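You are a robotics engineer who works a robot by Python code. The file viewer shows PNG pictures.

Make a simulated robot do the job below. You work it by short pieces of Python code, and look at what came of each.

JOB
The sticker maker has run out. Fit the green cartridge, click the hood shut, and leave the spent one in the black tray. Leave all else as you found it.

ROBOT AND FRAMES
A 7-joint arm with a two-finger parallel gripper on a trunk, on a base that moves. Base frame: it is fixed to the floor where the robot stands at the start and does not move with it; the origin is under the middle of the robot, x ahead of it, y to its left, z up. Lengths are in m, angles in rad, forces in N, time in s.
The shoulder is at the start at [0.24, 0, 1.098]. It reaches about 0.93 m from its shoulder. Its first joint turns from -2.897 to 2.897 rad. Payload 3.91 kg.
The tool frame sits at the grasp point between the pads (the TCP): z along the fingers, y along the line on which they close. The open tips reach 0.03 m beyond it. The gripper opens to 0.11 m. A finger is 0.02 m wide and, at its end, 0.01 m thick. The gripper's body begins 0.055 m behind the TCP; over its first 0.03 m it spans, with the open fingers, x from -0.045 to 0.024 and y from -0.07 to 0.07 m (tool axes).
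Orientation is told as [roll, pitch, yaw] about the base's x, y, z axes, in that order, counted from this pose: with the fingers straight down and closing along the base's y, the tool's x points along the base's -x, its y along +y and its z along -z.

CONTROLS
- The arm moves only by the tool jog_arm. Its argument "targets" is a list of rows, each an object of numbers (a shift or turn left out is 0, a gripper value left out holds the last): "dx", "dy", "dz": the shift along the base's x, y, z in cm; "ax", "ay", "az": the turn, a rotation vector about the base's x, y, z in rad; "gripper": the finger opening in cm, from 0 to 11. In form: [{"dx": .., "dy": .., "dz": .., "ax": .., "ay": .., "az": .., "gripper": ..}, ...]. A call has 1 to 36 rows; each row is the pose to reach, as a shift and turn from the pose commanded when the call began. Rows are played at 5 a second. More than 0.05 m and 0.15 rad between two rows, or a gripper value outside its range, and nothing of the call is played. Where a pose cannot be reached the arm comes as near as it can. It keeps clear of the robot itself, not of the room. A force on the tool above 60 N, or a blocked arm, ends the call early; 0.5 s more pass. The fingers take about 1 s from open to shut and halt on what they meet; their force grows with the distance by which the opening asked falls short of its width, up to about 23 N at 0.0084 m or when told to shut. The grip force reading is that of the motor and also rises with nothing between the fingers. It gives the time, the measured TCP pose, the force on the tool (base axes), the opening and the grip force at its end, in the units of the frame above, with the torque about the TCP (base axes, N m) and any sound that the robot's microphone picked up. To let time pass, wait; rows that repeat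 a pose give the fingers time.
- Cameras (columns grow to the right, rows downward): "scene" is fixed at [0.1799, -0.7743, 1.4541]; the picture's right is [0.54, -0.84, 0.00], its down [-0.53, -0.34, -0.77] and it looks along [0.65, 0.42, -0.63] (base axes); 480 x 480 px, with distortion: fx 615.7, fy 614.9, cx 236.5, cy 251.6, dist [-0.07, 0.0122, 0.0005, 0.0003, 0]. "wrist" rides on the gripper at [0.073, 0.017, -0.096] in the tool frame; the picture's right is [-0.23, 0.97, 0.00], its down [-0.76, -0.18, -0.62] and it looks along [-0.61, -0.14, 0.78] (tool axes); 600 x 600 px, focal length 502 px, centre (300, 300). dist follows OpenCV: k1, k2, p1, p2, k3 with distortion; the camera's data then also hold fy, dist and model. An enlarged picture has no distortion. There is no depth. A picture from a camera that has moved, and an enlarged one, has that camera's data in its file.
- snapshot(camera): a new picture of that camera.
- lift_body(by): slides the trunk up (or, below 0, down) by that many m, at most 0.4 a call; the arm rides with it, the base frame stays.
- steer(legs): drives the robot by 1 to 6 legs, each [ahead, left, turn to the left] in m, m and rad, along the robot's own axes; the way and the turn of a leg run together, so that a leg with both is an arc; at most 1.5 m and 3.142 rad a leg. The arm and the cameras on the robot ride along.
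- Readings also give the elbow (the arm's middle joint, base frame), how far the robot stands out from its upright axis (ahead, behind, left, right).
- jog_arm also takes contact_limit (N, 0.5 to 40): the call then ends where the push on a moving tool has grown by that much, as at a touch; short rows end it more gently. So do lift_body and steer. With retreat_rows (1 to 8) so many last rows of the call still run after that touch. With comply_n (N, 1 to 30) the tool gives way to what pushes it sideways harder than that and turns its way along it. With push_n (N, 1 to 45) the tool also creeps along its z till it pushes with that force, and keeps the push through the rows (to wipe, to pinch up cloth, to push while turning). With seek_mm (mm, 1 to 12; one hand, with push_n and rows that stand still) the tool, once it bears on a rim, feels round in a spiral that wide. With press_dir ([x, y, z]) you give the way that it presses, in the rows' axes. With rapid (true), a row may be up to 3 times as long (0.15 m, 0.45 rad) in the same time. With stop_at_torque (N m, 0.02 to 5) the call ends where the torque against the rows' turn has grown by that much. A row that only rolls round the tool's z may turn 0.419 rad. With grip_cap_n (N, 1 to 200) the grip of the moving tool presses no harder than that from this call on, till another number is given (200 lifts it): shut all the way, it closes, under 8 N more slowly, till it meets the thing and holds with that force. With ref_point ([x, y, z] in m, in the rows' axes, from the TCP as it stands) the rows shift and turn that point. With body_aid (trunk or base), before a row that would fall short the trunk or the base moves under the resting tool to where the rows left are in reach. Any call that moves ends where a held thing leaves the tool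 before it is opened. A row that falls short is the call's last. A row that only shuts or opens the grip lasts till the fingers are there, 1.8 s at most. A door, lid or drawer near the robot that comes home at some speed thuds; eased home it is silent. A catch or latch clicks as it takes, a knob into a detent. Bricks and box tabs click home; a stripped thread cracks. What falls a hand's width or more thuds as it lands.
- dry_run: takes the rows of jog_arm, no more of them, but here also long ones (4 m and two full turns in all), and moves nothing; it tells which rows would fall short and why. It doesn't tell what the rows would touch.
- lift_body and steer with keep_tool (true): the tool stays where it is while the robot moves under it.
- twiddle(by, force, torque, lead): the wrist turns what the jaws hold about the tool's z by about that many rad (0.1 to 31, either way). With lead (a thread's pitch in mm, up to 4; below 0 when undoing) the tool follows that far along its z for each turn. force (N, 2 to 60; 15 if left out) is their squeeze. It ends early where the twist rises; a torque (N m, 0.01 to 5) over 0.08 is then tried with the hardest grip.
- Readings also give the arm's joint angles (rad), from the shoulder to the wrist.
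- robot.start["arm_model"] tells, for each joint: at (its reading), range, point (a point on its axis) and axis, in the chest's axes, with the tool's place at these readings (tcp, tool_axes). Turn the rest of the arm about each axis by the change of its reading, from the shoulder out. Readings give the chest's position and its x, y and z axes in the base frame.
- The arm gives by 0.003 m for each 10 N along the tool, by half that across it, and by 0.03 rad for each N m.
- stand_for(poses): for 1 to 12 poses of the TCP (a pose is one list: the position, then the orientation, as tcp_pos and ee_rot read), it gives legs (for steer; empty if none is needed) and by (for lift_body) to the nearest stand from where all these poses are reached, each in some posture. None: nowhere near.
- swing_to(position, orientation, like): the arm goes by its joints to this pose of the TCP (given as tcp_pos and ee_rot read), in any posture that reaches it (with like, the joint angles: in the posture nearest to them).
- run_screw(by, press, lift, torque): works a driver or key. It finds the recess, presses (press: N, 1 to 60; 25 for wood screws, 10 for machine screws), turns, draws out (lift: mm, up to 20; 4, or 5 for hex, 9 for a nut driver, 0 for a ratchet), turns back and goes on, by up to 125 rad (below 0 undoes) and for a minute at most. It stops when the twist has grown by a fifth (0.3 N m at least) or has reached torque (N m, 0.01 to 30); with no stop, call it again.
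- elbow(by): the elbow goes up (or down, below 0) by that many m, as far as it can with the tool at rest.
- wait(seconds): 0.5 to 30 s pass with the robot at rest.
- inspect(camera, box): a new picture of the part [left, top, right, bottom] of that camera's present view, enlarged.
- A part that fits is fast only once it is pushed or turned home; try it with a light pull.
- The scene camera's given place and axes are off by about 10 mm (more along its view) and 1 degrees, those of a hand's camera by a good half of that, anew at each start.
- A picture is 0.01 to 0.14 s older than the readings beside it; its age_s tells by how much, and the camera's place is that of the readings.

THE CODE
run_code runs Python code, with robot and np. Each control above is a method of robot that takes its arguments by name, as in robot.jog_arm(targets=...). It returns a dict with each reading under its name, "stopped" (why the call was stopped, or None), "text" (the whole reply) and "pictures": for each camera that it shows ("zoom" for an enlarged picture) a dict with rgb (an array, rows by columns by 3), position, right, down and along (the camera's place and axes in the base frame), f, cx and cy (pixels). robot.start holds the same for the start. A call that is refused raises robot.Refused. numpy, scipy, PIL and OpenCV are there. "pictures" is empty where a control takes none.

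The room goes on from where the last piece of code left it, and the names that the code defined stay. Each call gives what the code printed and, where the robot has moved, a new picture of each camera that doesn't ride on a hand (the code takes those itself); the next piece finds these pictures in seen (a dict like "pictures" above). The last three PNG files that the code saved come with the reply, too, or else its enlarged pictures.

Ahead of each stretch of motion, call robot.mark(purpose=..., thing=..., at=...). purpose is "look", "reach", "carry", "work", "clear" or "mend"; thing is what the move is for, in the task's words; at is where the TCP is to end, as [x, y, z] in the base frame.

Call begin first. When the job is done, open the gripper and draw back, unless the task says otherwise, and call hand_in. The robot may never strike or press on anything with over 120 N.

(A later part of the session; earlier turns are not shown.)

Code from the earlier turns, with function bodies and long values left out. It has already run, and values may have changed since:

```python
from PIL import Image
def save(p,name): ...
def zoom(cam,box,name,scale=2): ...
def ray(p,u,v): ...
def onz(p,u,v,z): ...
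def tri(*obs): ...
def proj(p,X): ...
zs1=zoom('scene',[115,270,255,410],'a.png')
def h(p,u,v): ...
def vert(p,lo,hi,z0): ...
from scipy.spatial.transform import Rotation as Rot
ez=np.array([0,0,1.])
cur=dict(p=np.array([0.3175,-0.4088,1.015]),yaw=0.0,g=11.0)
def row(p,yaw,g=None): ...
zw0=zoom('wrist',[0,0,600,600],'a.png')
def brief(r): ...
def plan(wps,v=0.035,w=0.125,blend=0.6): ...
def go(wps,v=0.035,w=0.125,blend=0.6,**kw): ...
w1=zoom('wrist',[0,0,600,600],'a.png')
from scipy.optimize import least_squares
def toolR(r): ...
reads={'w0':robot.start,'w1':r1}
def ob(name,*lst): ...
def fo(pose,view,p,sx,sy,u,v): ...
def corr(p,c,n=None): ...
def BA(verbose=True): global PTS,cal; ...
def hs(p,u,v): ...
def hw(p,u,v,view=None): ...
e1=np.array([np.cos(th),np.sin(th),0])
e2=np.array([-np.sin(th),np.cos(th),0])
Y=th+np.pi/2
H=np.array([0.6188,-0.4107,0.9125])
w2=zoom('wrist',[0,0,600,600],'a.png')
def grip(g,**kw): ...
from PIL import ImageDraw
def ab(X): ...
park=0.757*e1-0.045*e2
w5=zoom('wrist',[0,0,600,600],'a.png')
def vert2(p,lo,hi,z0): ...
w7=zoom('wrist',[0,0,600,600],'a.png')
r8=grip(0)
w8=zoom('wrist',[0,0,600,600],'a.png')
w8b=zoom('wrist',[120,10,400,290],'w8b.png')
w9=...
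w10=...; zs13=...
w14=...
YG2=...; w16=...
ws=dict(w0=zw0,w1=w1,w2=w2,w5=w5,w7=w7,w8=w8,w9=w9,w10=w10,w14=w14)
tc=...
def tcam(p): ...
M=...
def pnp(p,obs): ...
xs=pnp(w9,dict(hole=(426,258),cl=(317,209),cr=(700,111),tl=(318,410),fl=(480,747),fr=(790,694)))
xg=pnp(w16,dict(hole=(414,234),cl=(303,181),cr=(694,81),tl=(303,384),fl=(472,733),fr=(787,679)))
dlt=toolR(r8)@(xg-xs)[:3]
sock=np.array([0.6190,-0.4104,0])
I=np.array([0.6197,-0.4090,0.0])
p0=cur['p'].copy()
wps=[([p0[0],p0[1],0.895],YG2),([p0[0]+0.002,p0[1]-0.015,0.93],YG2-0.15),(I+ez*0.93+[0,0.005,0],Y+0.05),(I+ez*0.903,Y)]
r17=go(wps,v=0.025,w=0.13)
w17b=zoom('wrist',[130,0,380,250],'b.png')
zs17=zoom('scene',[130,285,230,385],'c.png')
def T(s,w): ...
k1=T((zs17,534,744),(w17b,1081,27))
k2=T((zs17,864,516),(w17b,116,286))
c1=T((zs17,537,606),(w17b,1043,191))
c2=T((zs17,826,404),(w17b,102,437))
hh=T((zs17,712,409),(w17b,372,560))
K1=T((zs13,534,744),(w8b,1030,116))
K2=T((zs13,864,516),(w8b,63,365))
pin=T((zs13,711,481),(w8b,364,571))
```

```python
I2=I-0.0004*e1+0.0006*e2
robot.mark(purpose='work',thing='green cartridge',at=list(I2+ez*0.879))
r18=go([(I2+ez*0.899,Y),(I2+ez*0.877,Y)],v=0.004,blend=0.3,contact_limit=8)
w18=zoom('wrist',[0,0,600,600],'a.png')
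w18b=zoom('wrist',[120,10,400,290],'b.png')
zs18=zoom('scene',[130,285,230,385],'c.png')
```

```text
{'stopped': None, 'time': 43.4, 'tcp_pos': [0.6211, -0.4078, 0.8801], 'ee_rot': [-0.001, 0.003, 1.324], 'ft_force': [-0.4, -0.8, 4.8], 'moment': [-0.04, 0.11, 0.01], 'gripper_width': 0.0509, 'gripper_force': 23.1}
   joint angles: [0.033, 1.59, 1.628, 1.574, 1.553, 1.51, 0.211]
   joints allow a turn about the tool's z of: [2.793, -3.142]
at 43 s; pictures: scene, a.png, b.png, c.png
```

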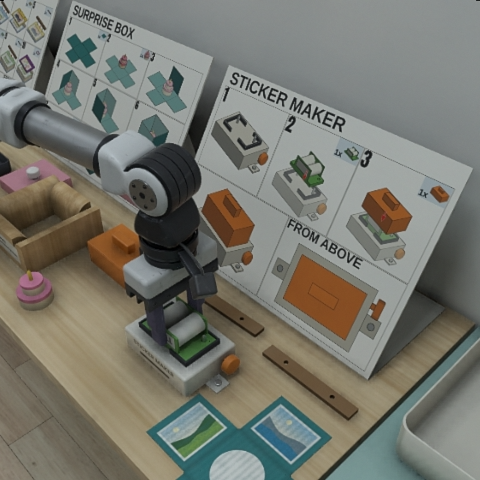

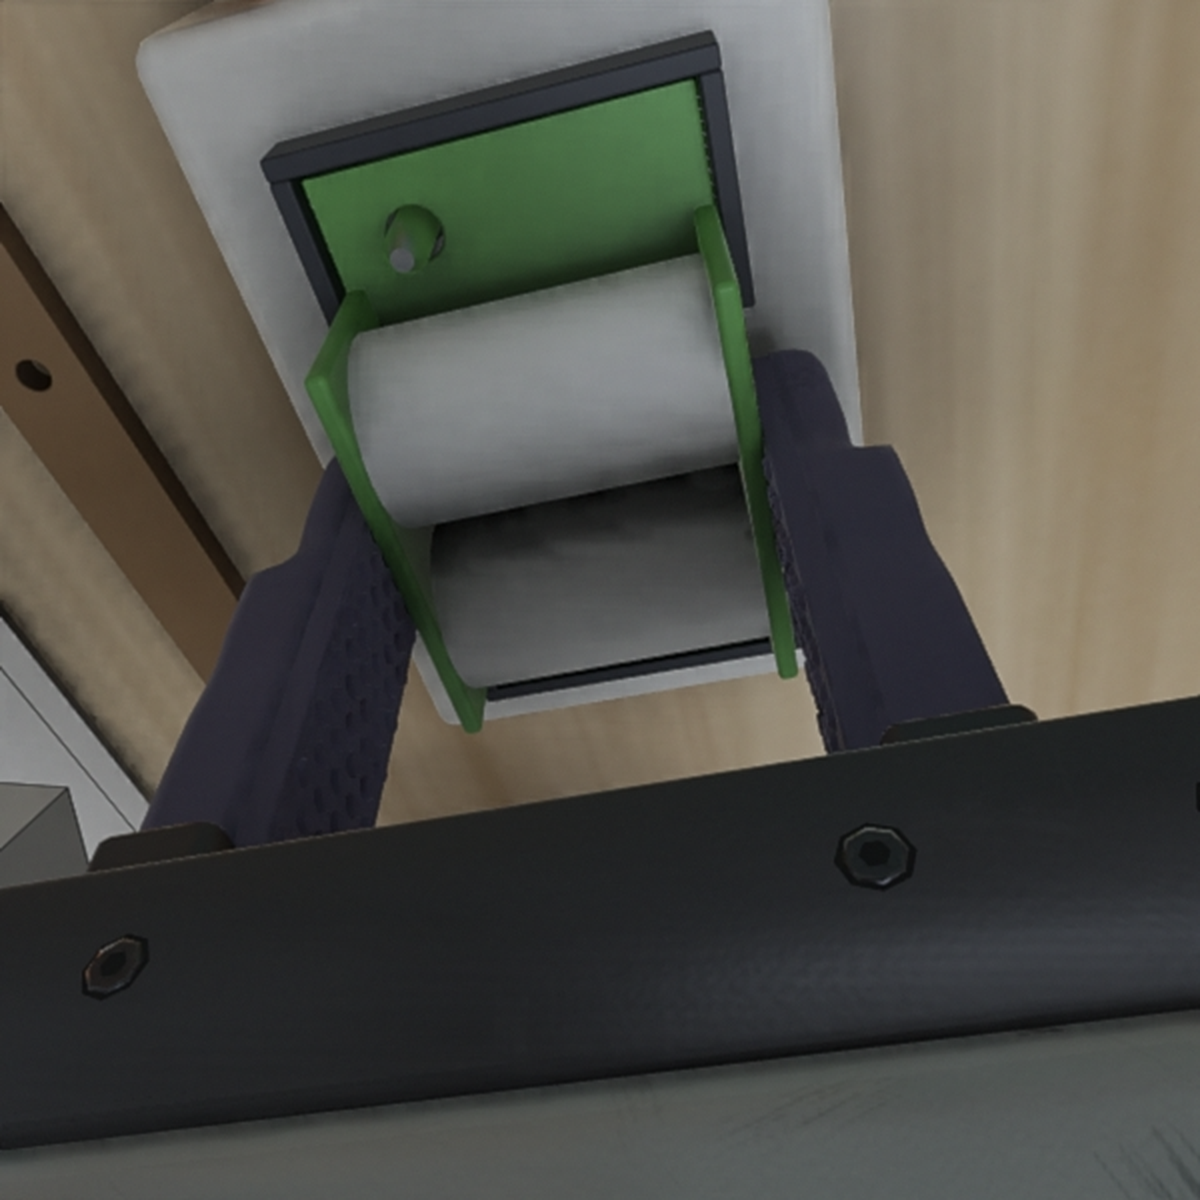

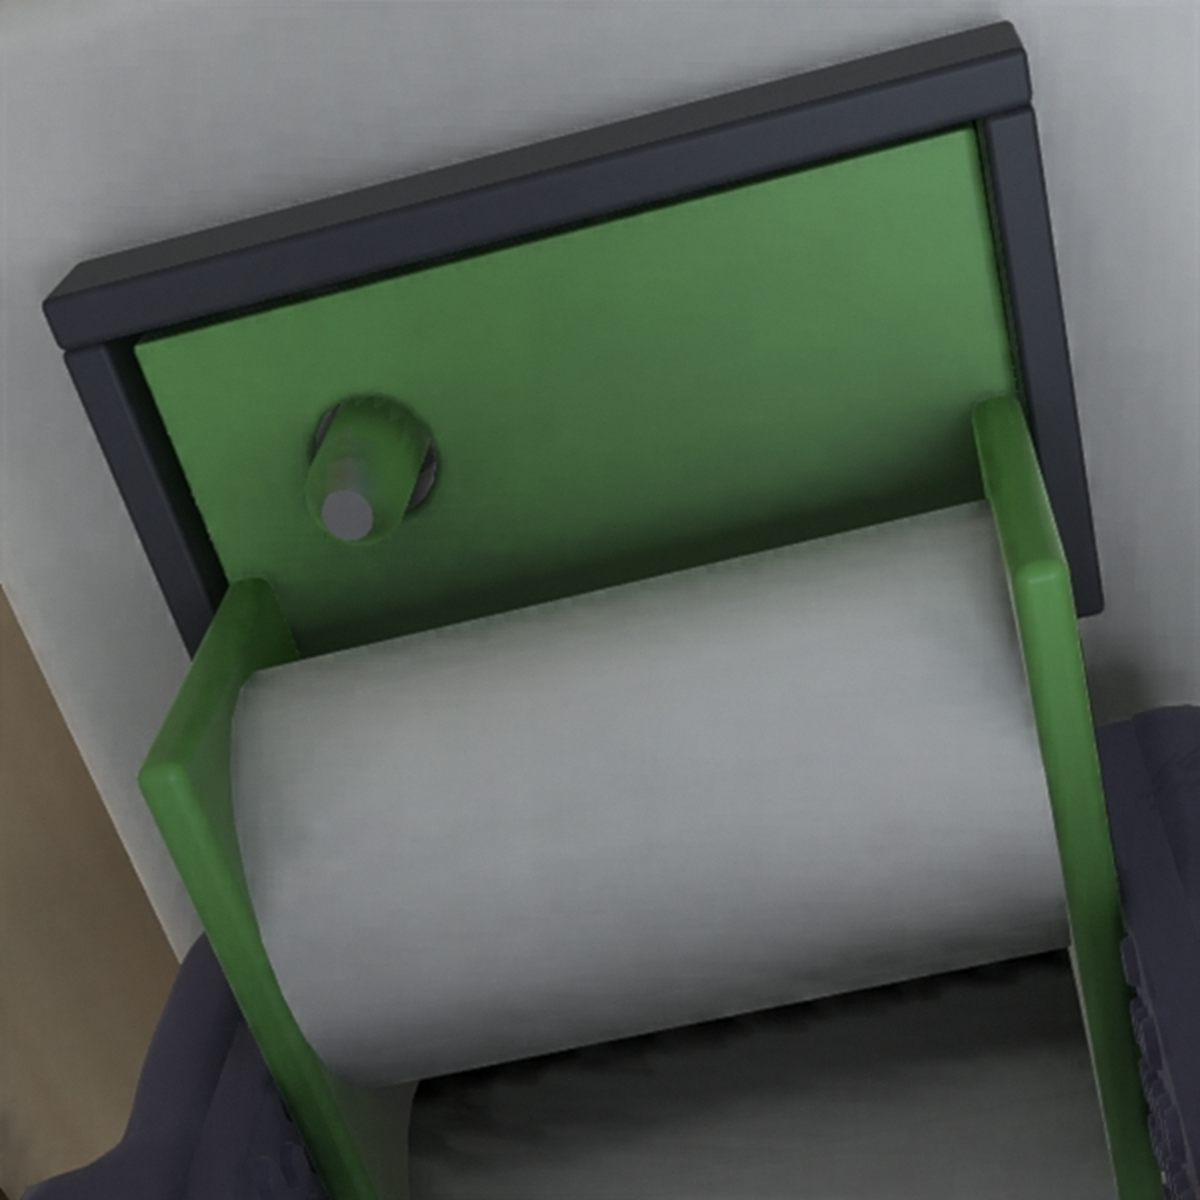

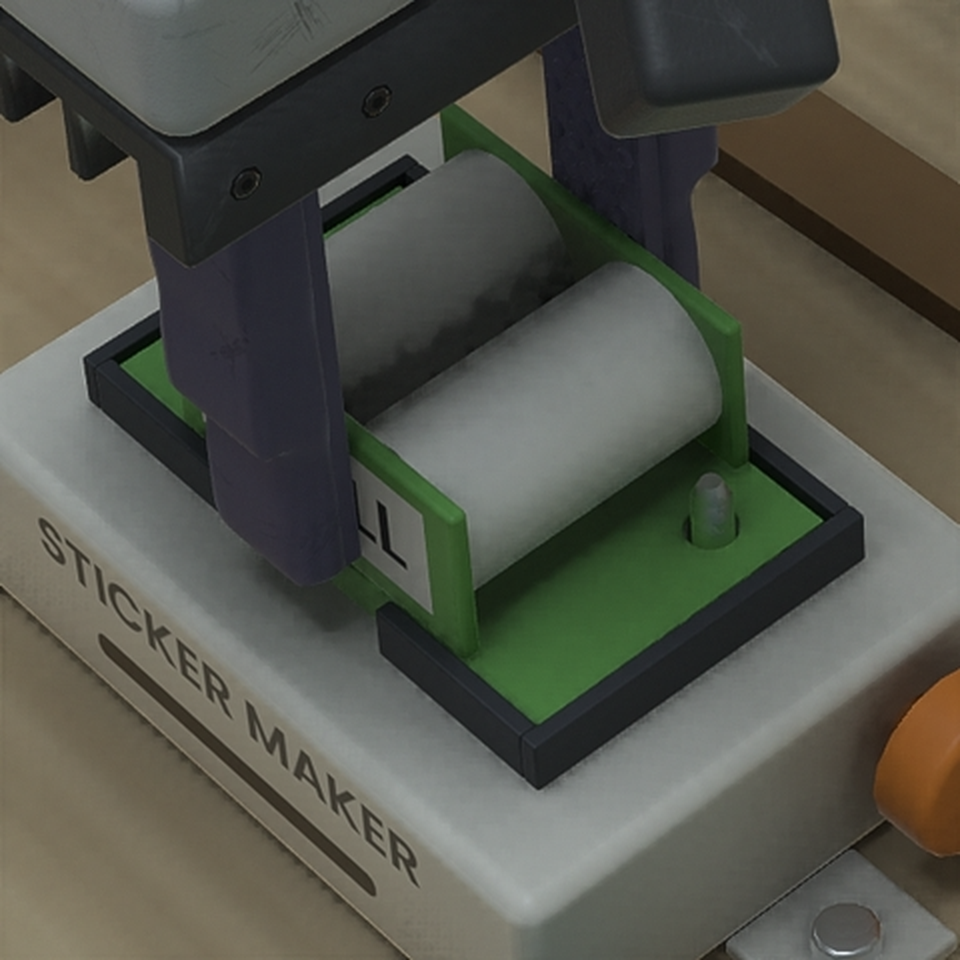

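```python
robot.mark(purpose='clear',thing='green cartridge',at=list(I2+ez*0.88))
grip(6.8)
PK2=park+ez*0.878
robot.mark(purpose='reach',thing='hood',at=list(PK2))
r19=go([(I2+ez*0.92,Y,6.8),(I2+ez*0.945,Y,6.8),(park+ez*0.93,Y,4.0),(PK2,Y,4.0)],v=0.028)
w19=zoom('wrist',[0,0,600,600],'a.png')
zs19b=zoom('scene',[90,200,210,320],'b.png')
zs19=zoom('scene',[130,285,230,385],'c.png')
```

```text
{'stopped': None, 'time': 44.6, 'tcp_pos': [0.621, -0.4078, 0.88], 'ee_rot': [0.001, 0.003, 1.324], 'ft_force': [0.5, -1.1, 0.7], 'moment': [0.01, 0.01, 0.0], 'gripper_width': 0.0681, 'gripper_force': 0.0}
   mean force: [-0.23, 0.08, 0.11]
   joint angles: [0.035, 1.59, 1.628, 1.574, 1.552, 1.51, 0.211]
   joints allow a turn about the tool's z of: [2.793, -3.142]
{'stopped': None, 'time': 47.8, 'tcp_pos': [0.7222, -0.2336, 0.8745], 'ee_rot': [0.001, 0.007, 1.318], 'ft_force': [0.1, -0.1, 0.1], 'moment': [-0.02, 0.04, 0.0], 'gripper_width': 0.0414, 'gripper_force': 0.2}
   joint angles: [-0.382, 1.588, 1.634, 1.667, 1.557, 1.503, 0.539]
   joints allow a turn about the tool's z of: [2.443, -3.491]
at 48 s; pictures: scene, a.png, b.png, c.png
```

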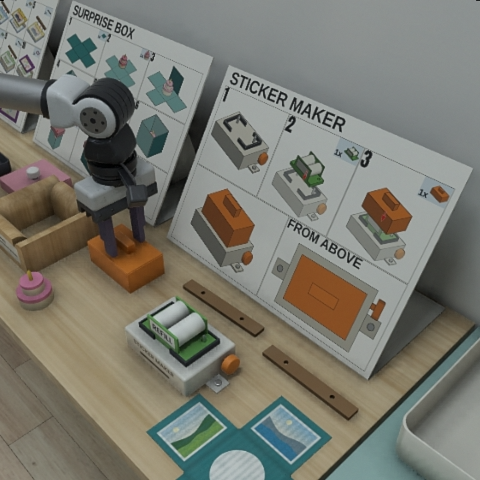

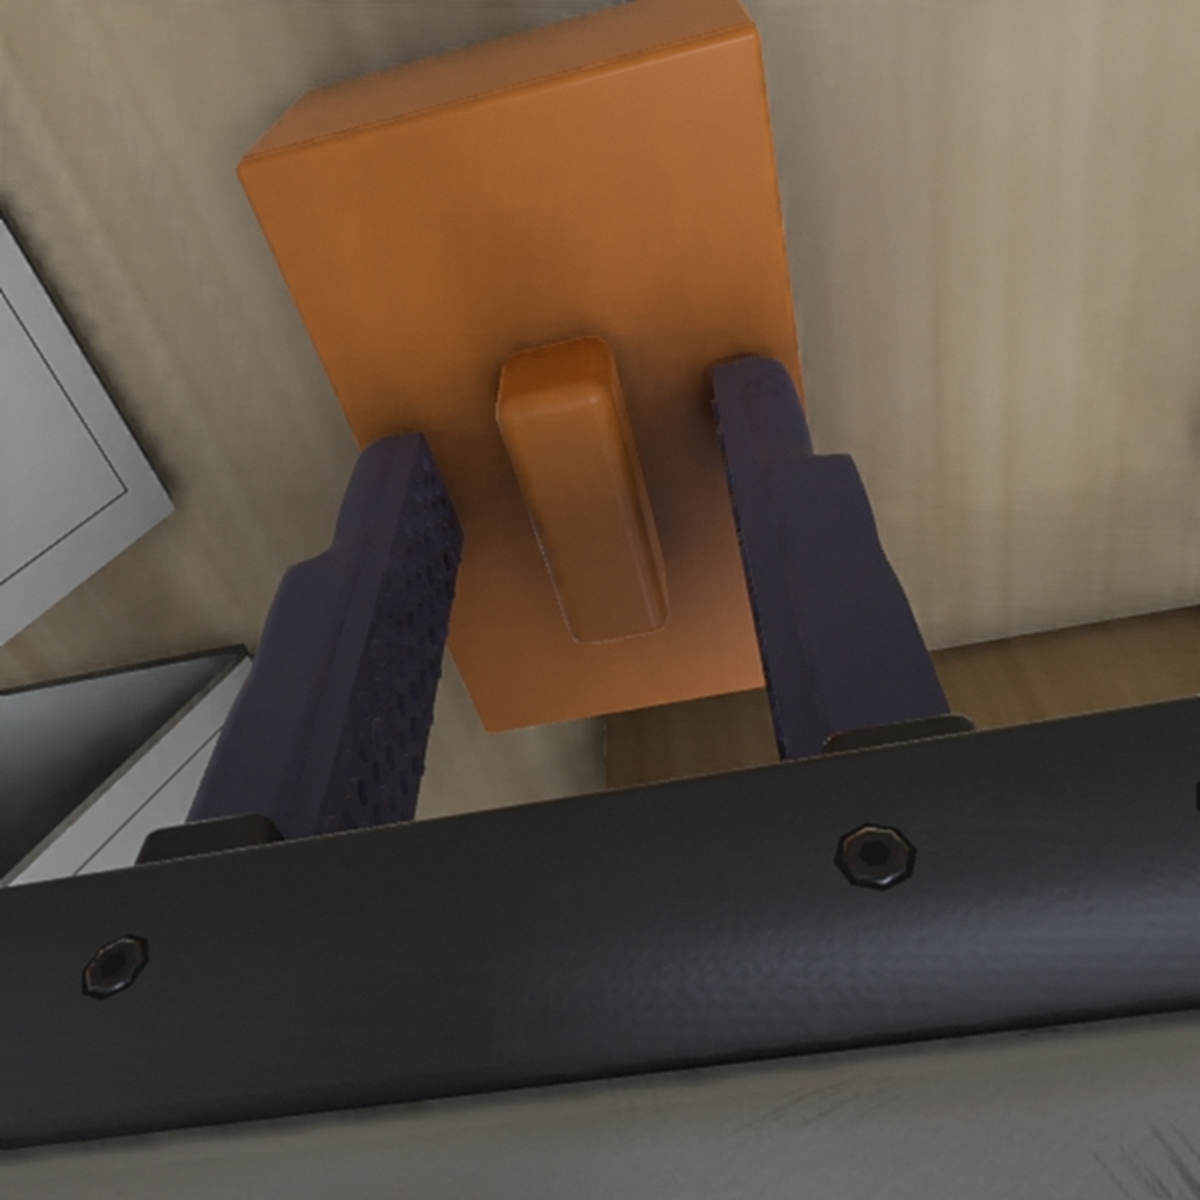

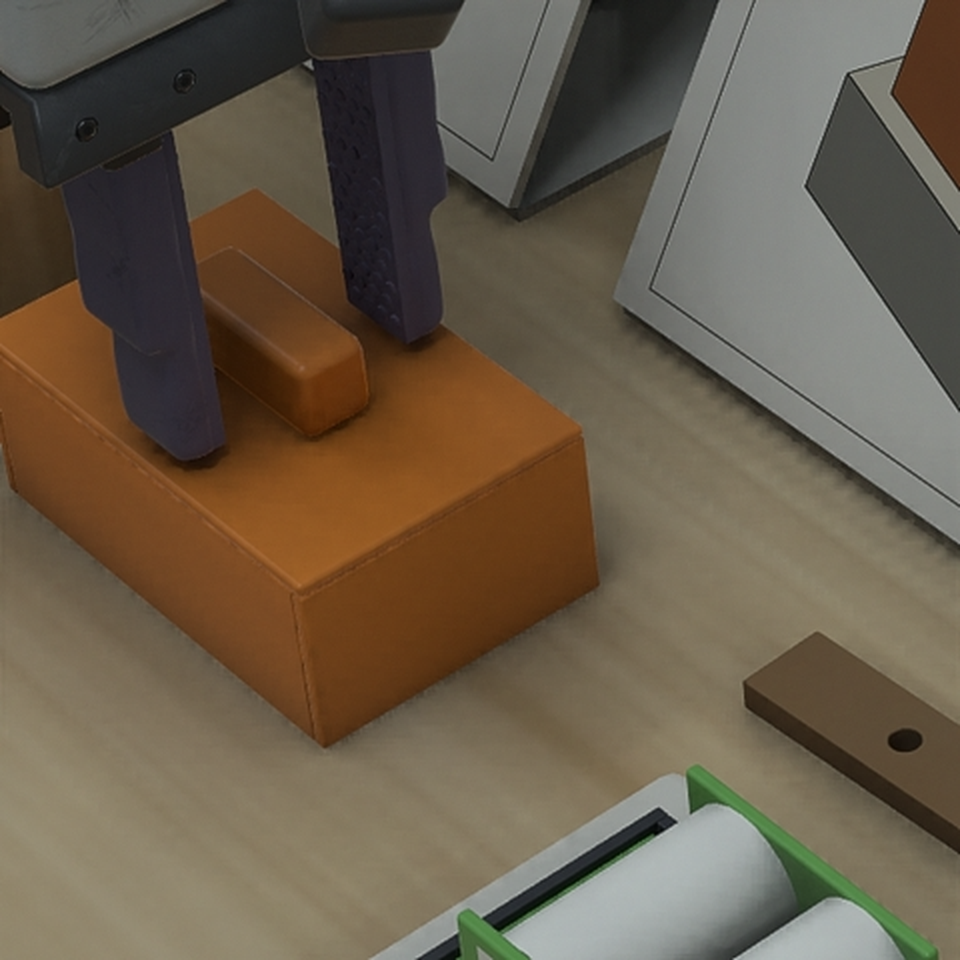

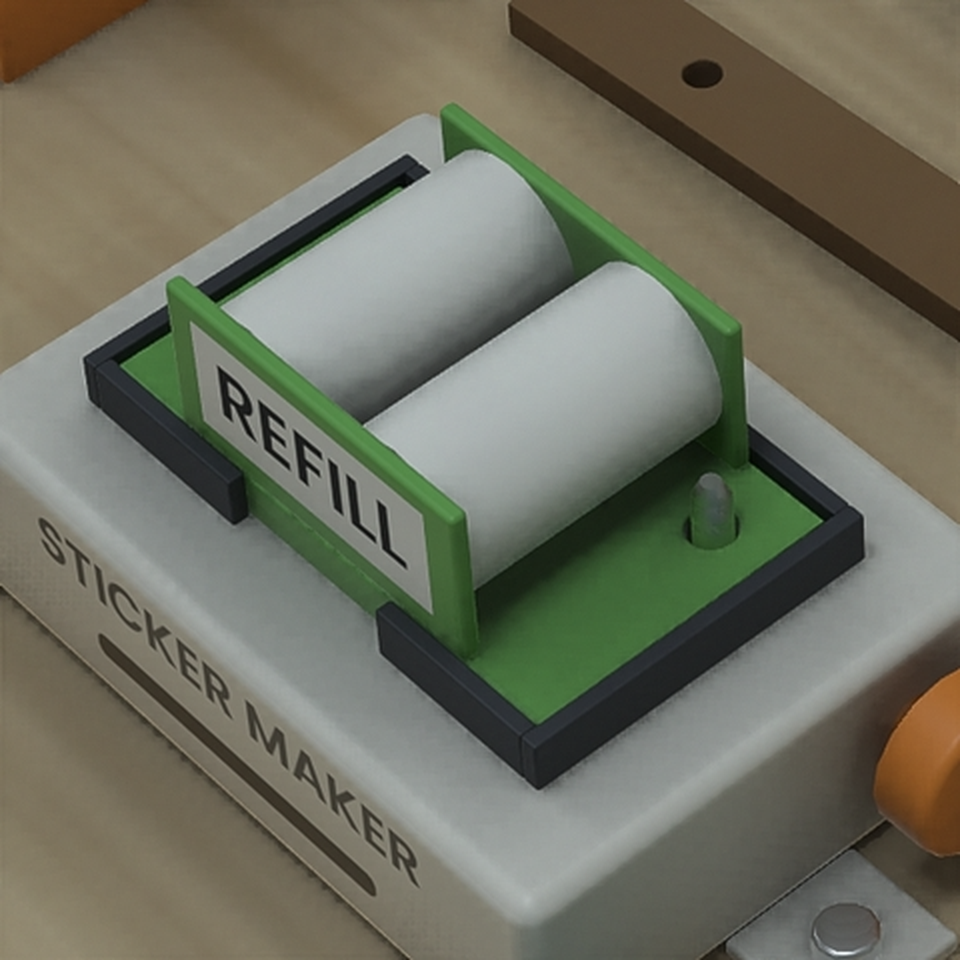

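```python
r20=grip(0)
H2=np.array([H[0],H[1]-0.001,0])
if 0.010<r20['gripper_width']<0.02:
    robot.mark(purpose='carry',thing='hood',at=list(H2+ez*0.928))
    r21=go([(park+ez*0.965,Y),(H2+ez*0.98,Y),(H2+ez*0.931,Y)],v=0.024); reads['w21']=r21
    w21=zoom('wrist',[0,0,600,600],'a.png')
    zs21=zoom('scene',[115,270,255,410],'c.png')
```

```text
{'stopped': None, 'time': 49.0, 'tcp_pos': [0.7212, -0.2342, 0.8755], 'ee_rot': [0.001, 0.007, 1.318], 'ft_force': [-0.4, -0.4, 1.2], 'moment': [-0.02, -0.02, -0.02], 'gripper_width': 0.0151, 'gripper_force': 23.4}
   mean force: [0.04, 0.07, 0.04]
   joint angles: [-0.382, 1.59, 1.634, 1.667, 1.555, 1.503, 0.539]
   joints allow a turn about the tool's z of: [2.443, -3.491]
{'stopped': None, 'time': 52.8, 'tcp_pos': [0.6197, -0.4116, 0.9305], 'ee_rot': [0.001, 0.007, 1.318], 'ft_force': [-0.2, 0.1, -0.3], 'moment': [-0.04, 0.02, 0.02], 'gripper_width': 0.0151, 'gripper_force': 23.3}
   joint angles: [0.042, 1.669, 1.581, 1.562, 1.471, 1.557, 0.22]
   joints allow a turn about the tool's z of: [2.793, -3.316]
at 53 s; pictures: scene, a.png, c.png
```

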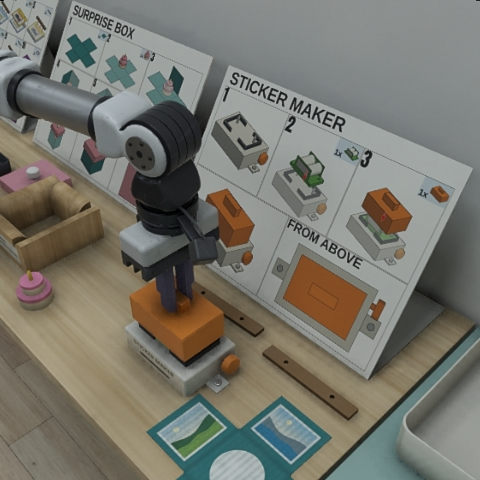

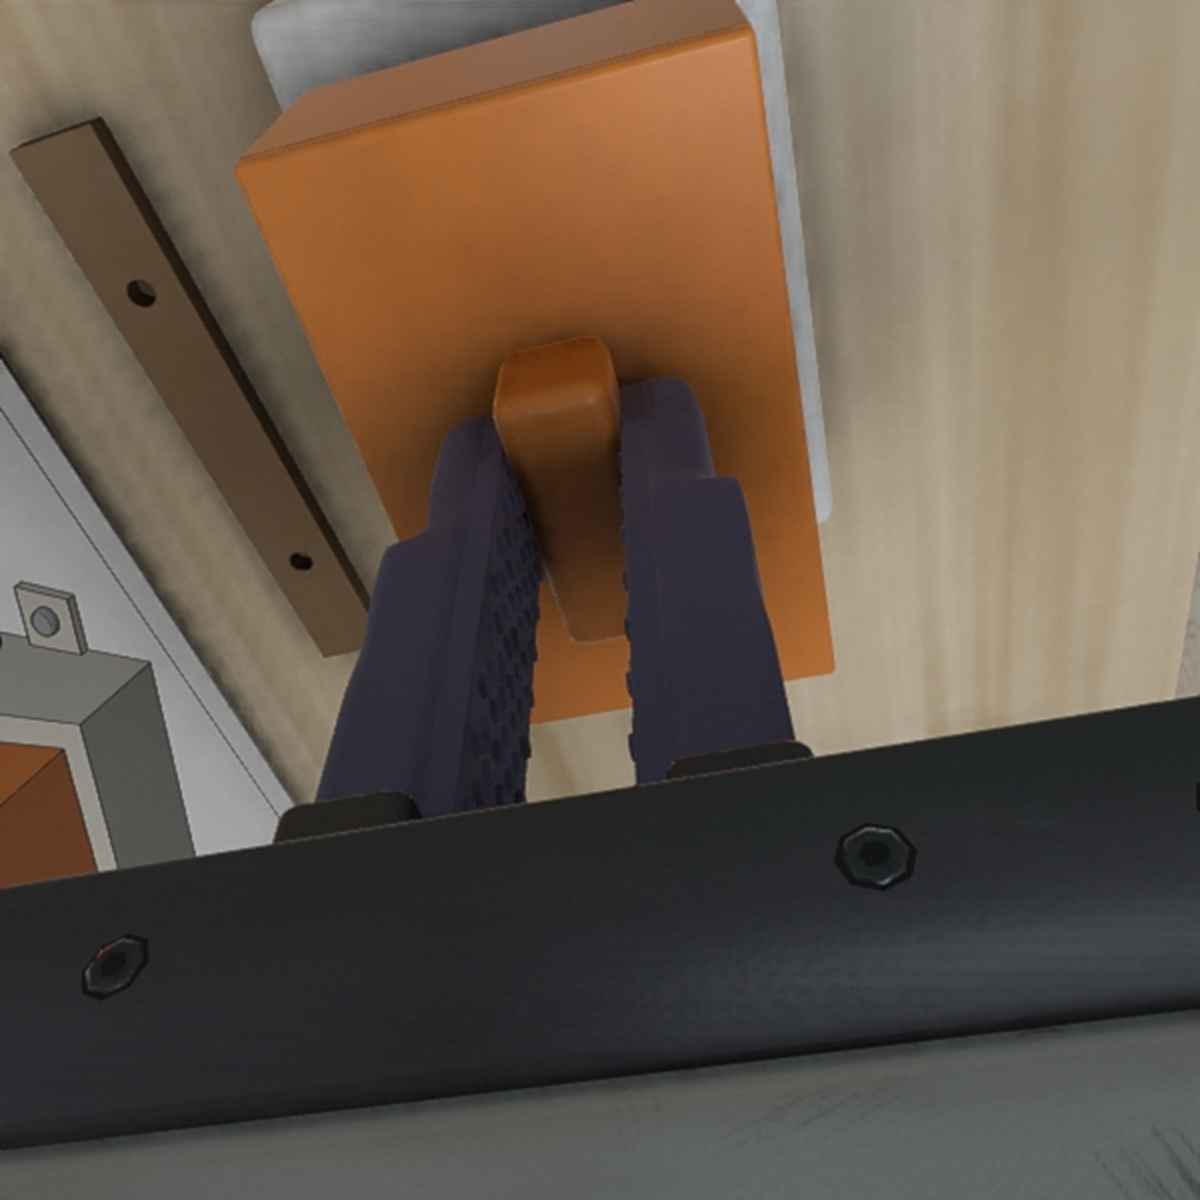

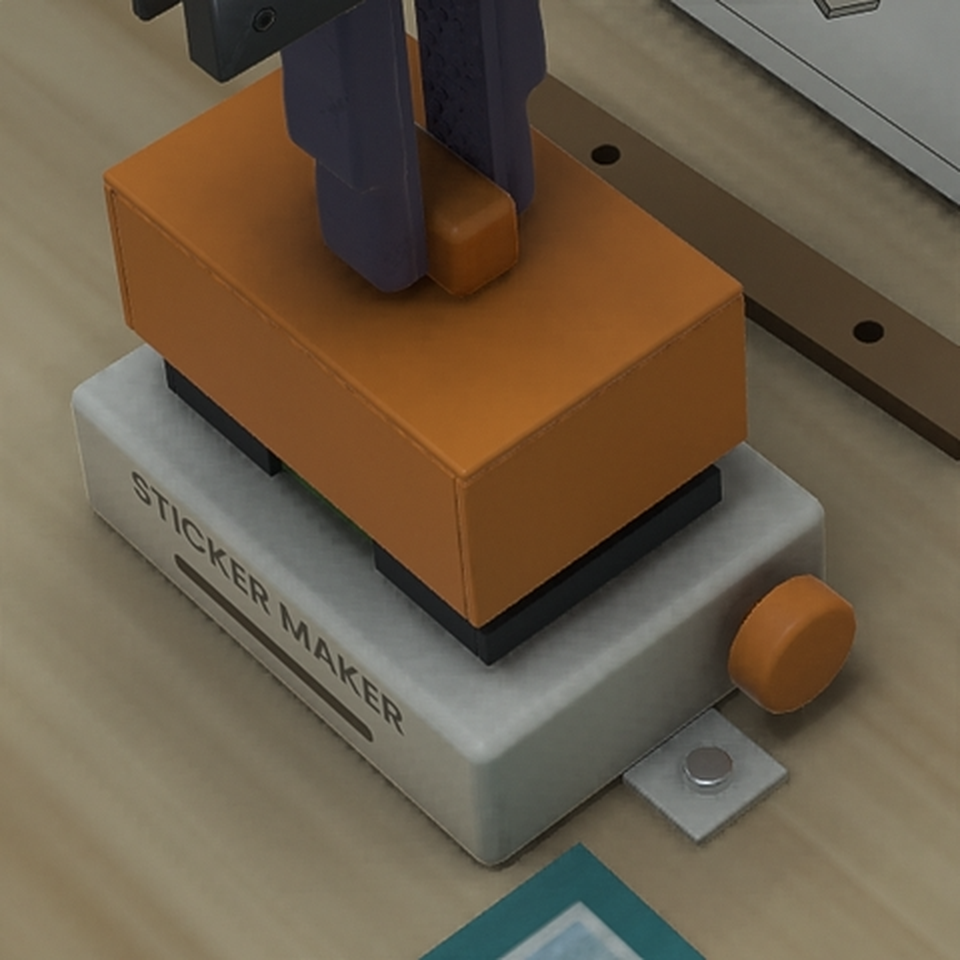

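```python
for nm,s0,w0_,s1,w1_ in [('h1',(473,541),(754,17),(461,474),(754,23)),('h2',(748,355),(234,156),(743,289),(234,165)),('hb2',(751,498),(305,83),(747,436),(307,91)),('st2',(869,331),(112,316),(869,331),(141,293))]:
    A=T((zs1,*s0),(w2,*w0_));B=T((zs21,*s1),(w21,*w1_));print(nm,ab(B[0]-A[0]),A[1],B[1])
for dz in (0.018,0.019,0.020):
    print(dz,[ab(onz(*hs(zs21,*b),z+dz)-onz(*hs(zs1,*a),z))[:2] for a,b,z in [((485,688),(475,627),0.8375),((751,498),(747,436),0.8375),((116,242),(103,177),0.8786),((140,386),(126,326),0.8375)]])
```

```text
h1 [-0.0004  0.0004  0.0176] [0.0004, 0.0004] [0.001, 0.001]
h2 [-0.0003  0.0004  0.0176] [0.0002, 0.0002] [0.0004, 0.0004]
hb2 [-0.0003  0.0003  0.0177] [0.0001, 0.0001] [0.0002, 0.0002]
st2 [ 0.001   0.0008 -0.0012] [0.0001, 0.0001] [0.0002, 0.0002]
0.018 [array([-0.001 ,  0.0001]), array([-0.0006,  0.0001]), array([-0.0007, -0.0002]), array([-0.0011, -0.0001])]
0.019 [array([-0.0015, -0.0005]), array([-0.0012, -0.0006]), array([-0.0013, -0.0011]), array([-0.0016, -0.001 ])]
0.02 [array([-0.002 , -0.0012]), array([-0.0018, -0.0013]), array([-0.0018, -0.002 ]), array([-0.0021, -0.0018])]
at 53 s; pictures: none, as the robot has not moved
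```

```python
H3=H2+0.001*e1+0.0003*e2
robot.mark(purpose='work',thing='hood',at=list(H3+ez*0.912))
r22=go([(H3+ez*0.926,Y),(H3+ez*0.910,Y)],v=0.004,blend=0.3,contact_limit=12)
w22=zoom('wrist',[0,0,600,600],'a.png')
zs22=zoom('scene',[115,270,255,410],'c.png')
```

```text
{'stopped': None, 'time': 54.4, 'tcp_pos': [0.6192, -0.4126, 0.9109], 'ee_rot': [0.001, 0.007, 1.318], 'ft_force': [-1.1, -0.1, 3.7], 'moment': [0.14, -0.03, -0.01], 'gripper_width': 0.0151, 'gripper_force': 23.2}
   joint angles: [0.042, 1.646, 1.606, 1.564, 1.494, 1.532, 0.22]
   joints allow a turn about the tool's z of: [2.793, -3.142]
   heard: snap
at 54 s; pictures: scene, a.png, c.png
```

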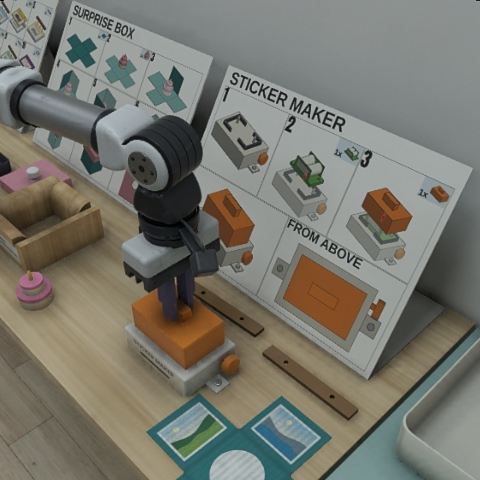

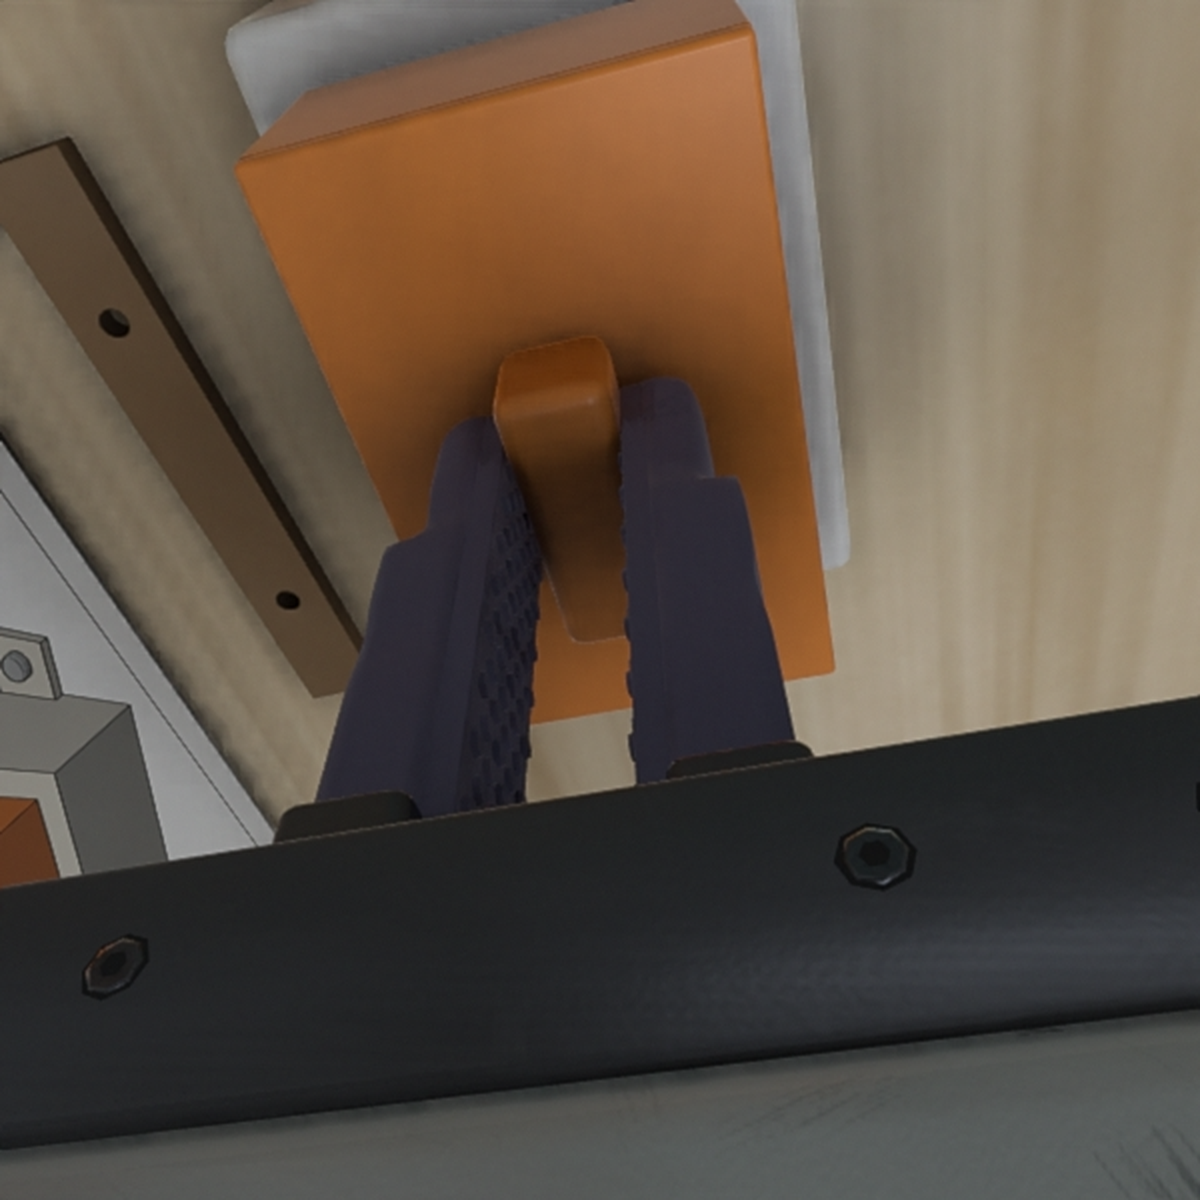

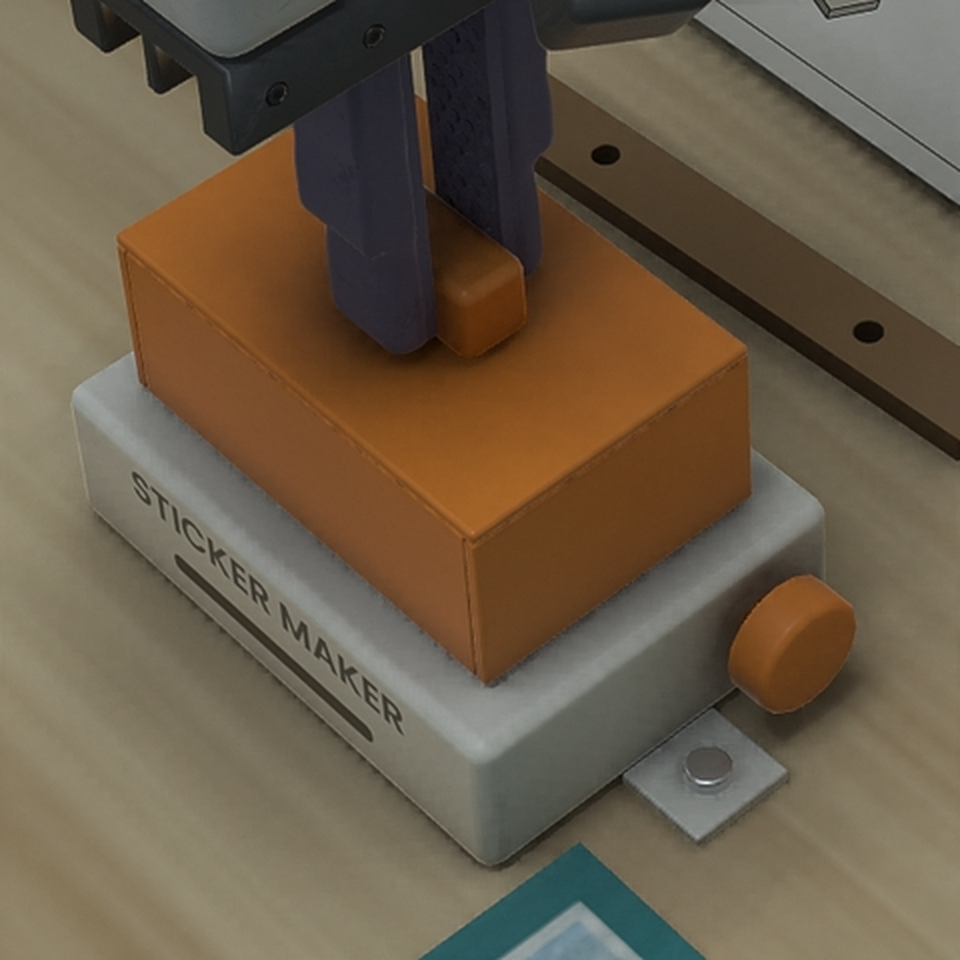

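```python
robot.mark(purpose='work',thing='hood',at=list(H3+ez*0.910))
r23=robot.jog_arm(targets=[dict(dz=-0.2),dict(dz=-0.4)]);brief(r23);cur['p']=cur['p']-ez*0.004
zs23=zoom('scene',[115,270,255,410],'c.png')
def crops(ps,pts,name):
    im=Image.new('RGB',(300*len(pts),300*len(ps)))
    for j,p in enumerate(ps):
        for i,(u,v) in enumerate(pts):
            c=Image.fromarray(p['rgb']).crop((u//2-20,v//2-20,u//2+20,v//2+20)).resize((300,300),Image.BICUBIC);d=ImageDraw.Draw(c);d.line([(0,150),(300,150)],fill='blue');d.line([(150,0),(150,300)],fill='blue');im.paste(c,(300*i,300*j))
    im.save(name)
crops([zs1,zs22,zs23],[(485,688),(751,498),(140,386),(116,242)],'a.png')
```

```text
{'stopped': None, 'time': 55.1, 'tcp_pos': [0.6192, -0.4126, 0.9109], 'ee_rot': [0.001, 0.007, 1.318], 'ft_force': [-1.6, 0.1, 13.2], 'moment': [0.13, 0.07, 0.01], 'gripper_width': 0.0151, 'gripper_force': 22.9}
   joint angles: [0.044, 1.644, 1.606, 1.56, 1.496, 1.532, 0.222]
   joints allow a turn about the tool's z of: [2.793, -3.142]
at 55 s; pictures: scene, c.png, a.png
```

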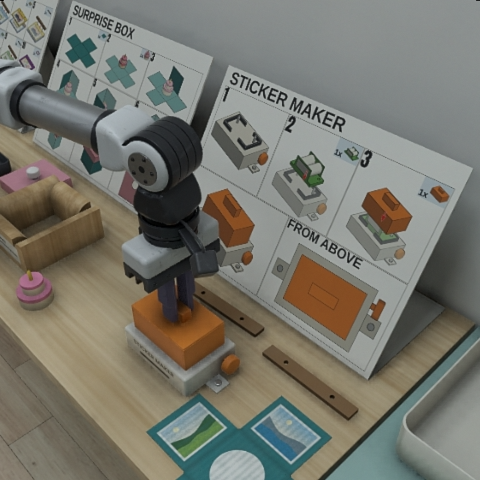

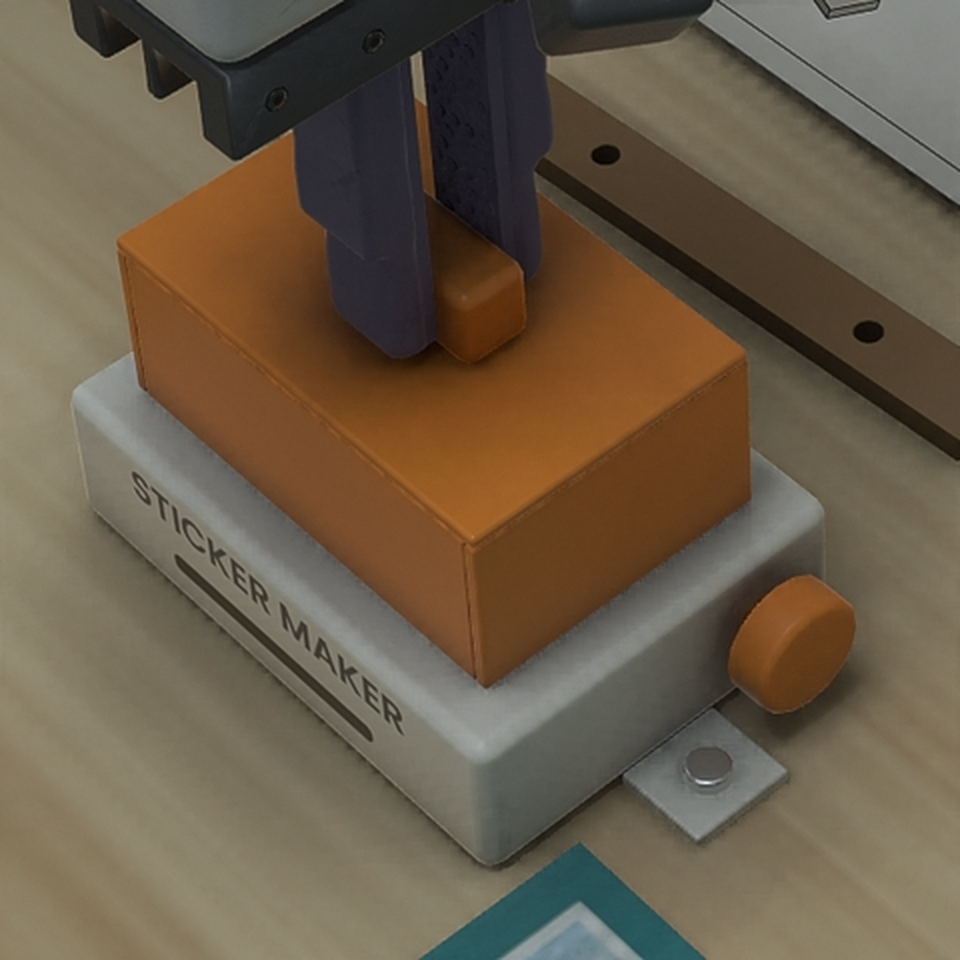

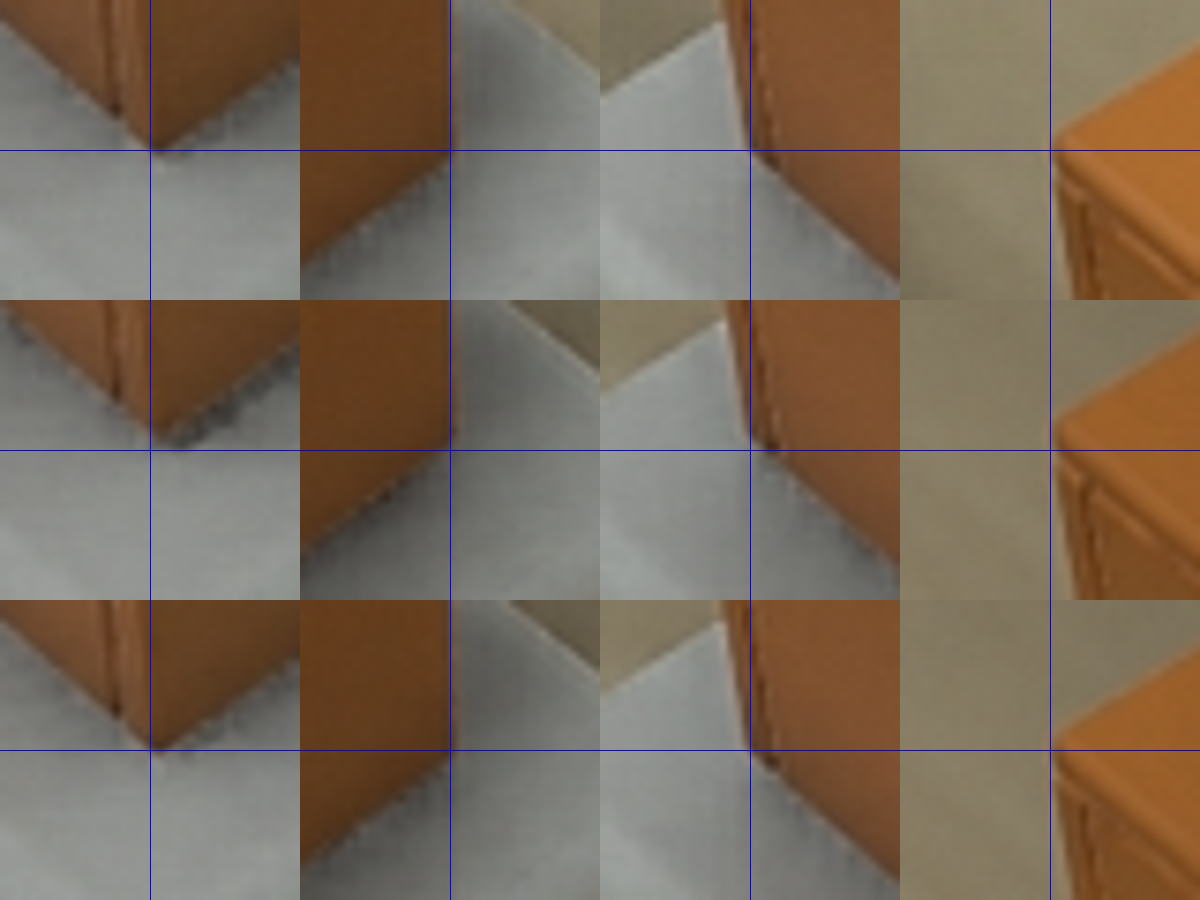

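```python
robot.mark(purpose='work',thing='hood',at=list(H3+ez*0.9115))
r24=robot.jog_arm(targets=[dict(dz=0.3),dict(dz=0.54),dict(dz=0.54),dict(dz=0.54)]);brief(r24);cur['p']=cur['p']+ez*0.0054
zs24=zoom('scene',[115,270,255,410],'c.png')
crops([zs1,zs24],[(485,688),(751,498),(140,386),(116,242)],'a.png')
```

```text
{'stopped': None, 'time': 56.0, 'tcp_pos': [0.6192, -0.4126, 0.9109], 'ee_rot': [0.001, 0.007, 1.318], 'ft_force': [-1.6, -1.2, 3.6], 'moment': [0.08, 0.02, 0.03], 'gripper_width': 0.0151, 'gripper_force': 22.8}
   mean force: [-2.11, -0.72, 4.05]
   joint angles: [0.042, 1.646, 1.606, 1.564, 1.494, 1.532, 0.22]
   joints allow a turn about the tool's z of: [2.793, -3.142]
at 56 s; pictures: scene, c.png, a.png
```

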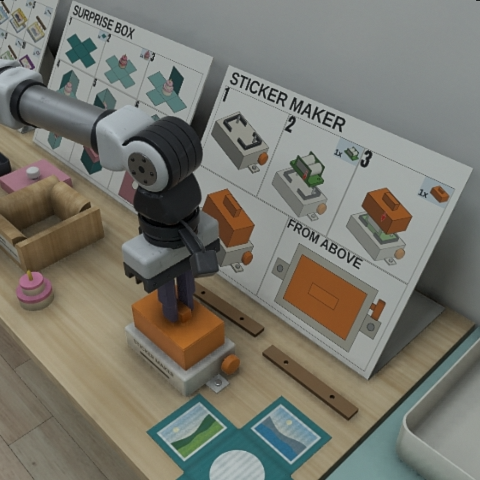

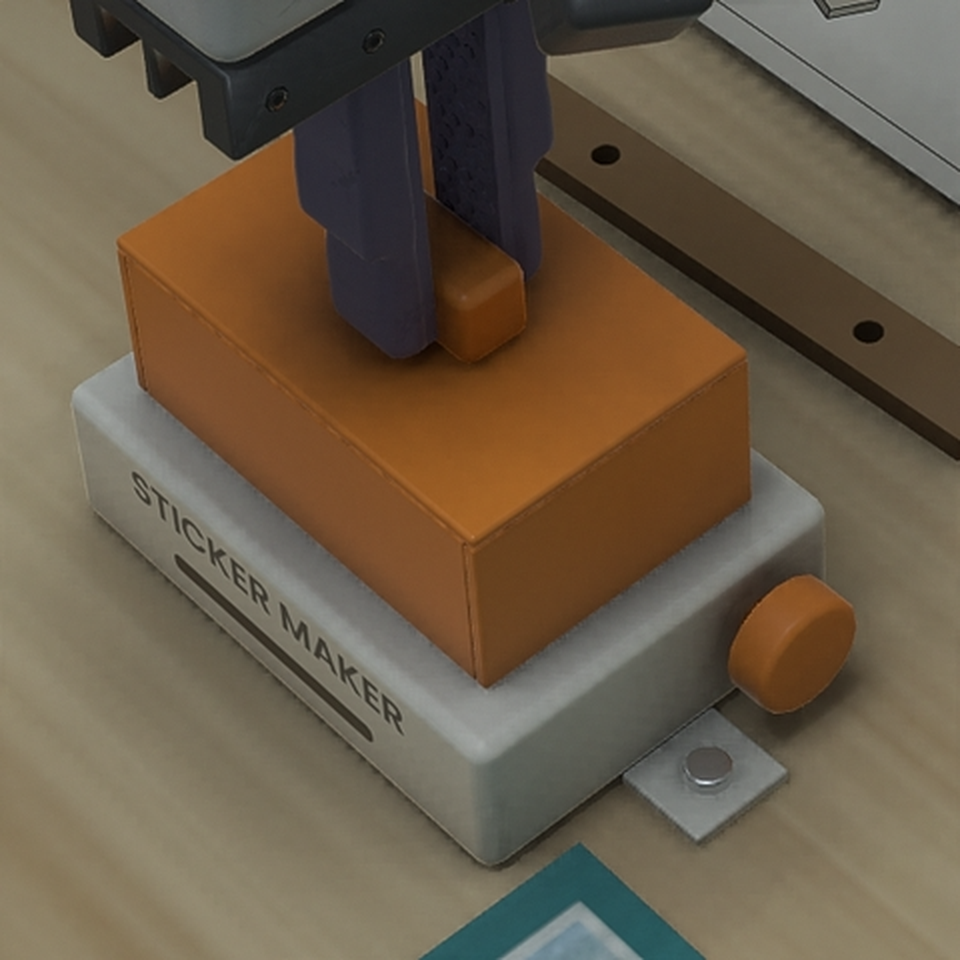

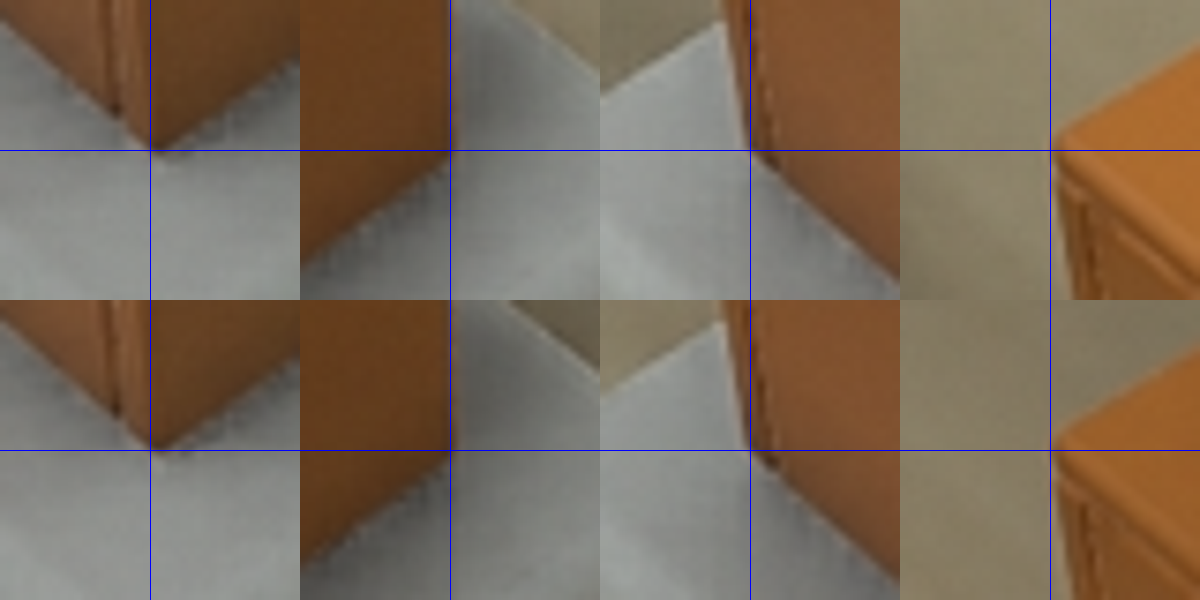

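```python
r25=robot.jog_arm(targets=[dict(dz=0.26),dict(dz=0.26),dict(dz=0.26),dict(dz=0.26)]);brief(r25);cur['p']=cur['p']+ez*0.0026
zs25=zoom('scene',[115,270,255,410],'c.png')
crops([zs1,zs25],[(485,688),(751,498),(140,386),(116,242)],'a.png')
```

```text
{'stopped': None, 'time': 56.9, 'tcp_pos': [0.6192, -0.4126, 0.9109], 'ee_rot': [0.001, 0.007, 1.318], 'ft_force': [-2.0, -1.5, -2.4], 'moment': [0.01, -0.07, 0.04], 'gripper_width': 0.0151, 'gripper_force': 23.5}
   mean force: [-2.11, -1.18, -1.69]
   joint angles: [0.042, 1.648, 1.606, 1.566, 1.494, 1.532, 0.22]
   joints allow a turn about the tool's z of: [2.793, -3.316]
at 57 s; pictures: scene, c.png, a.png
```

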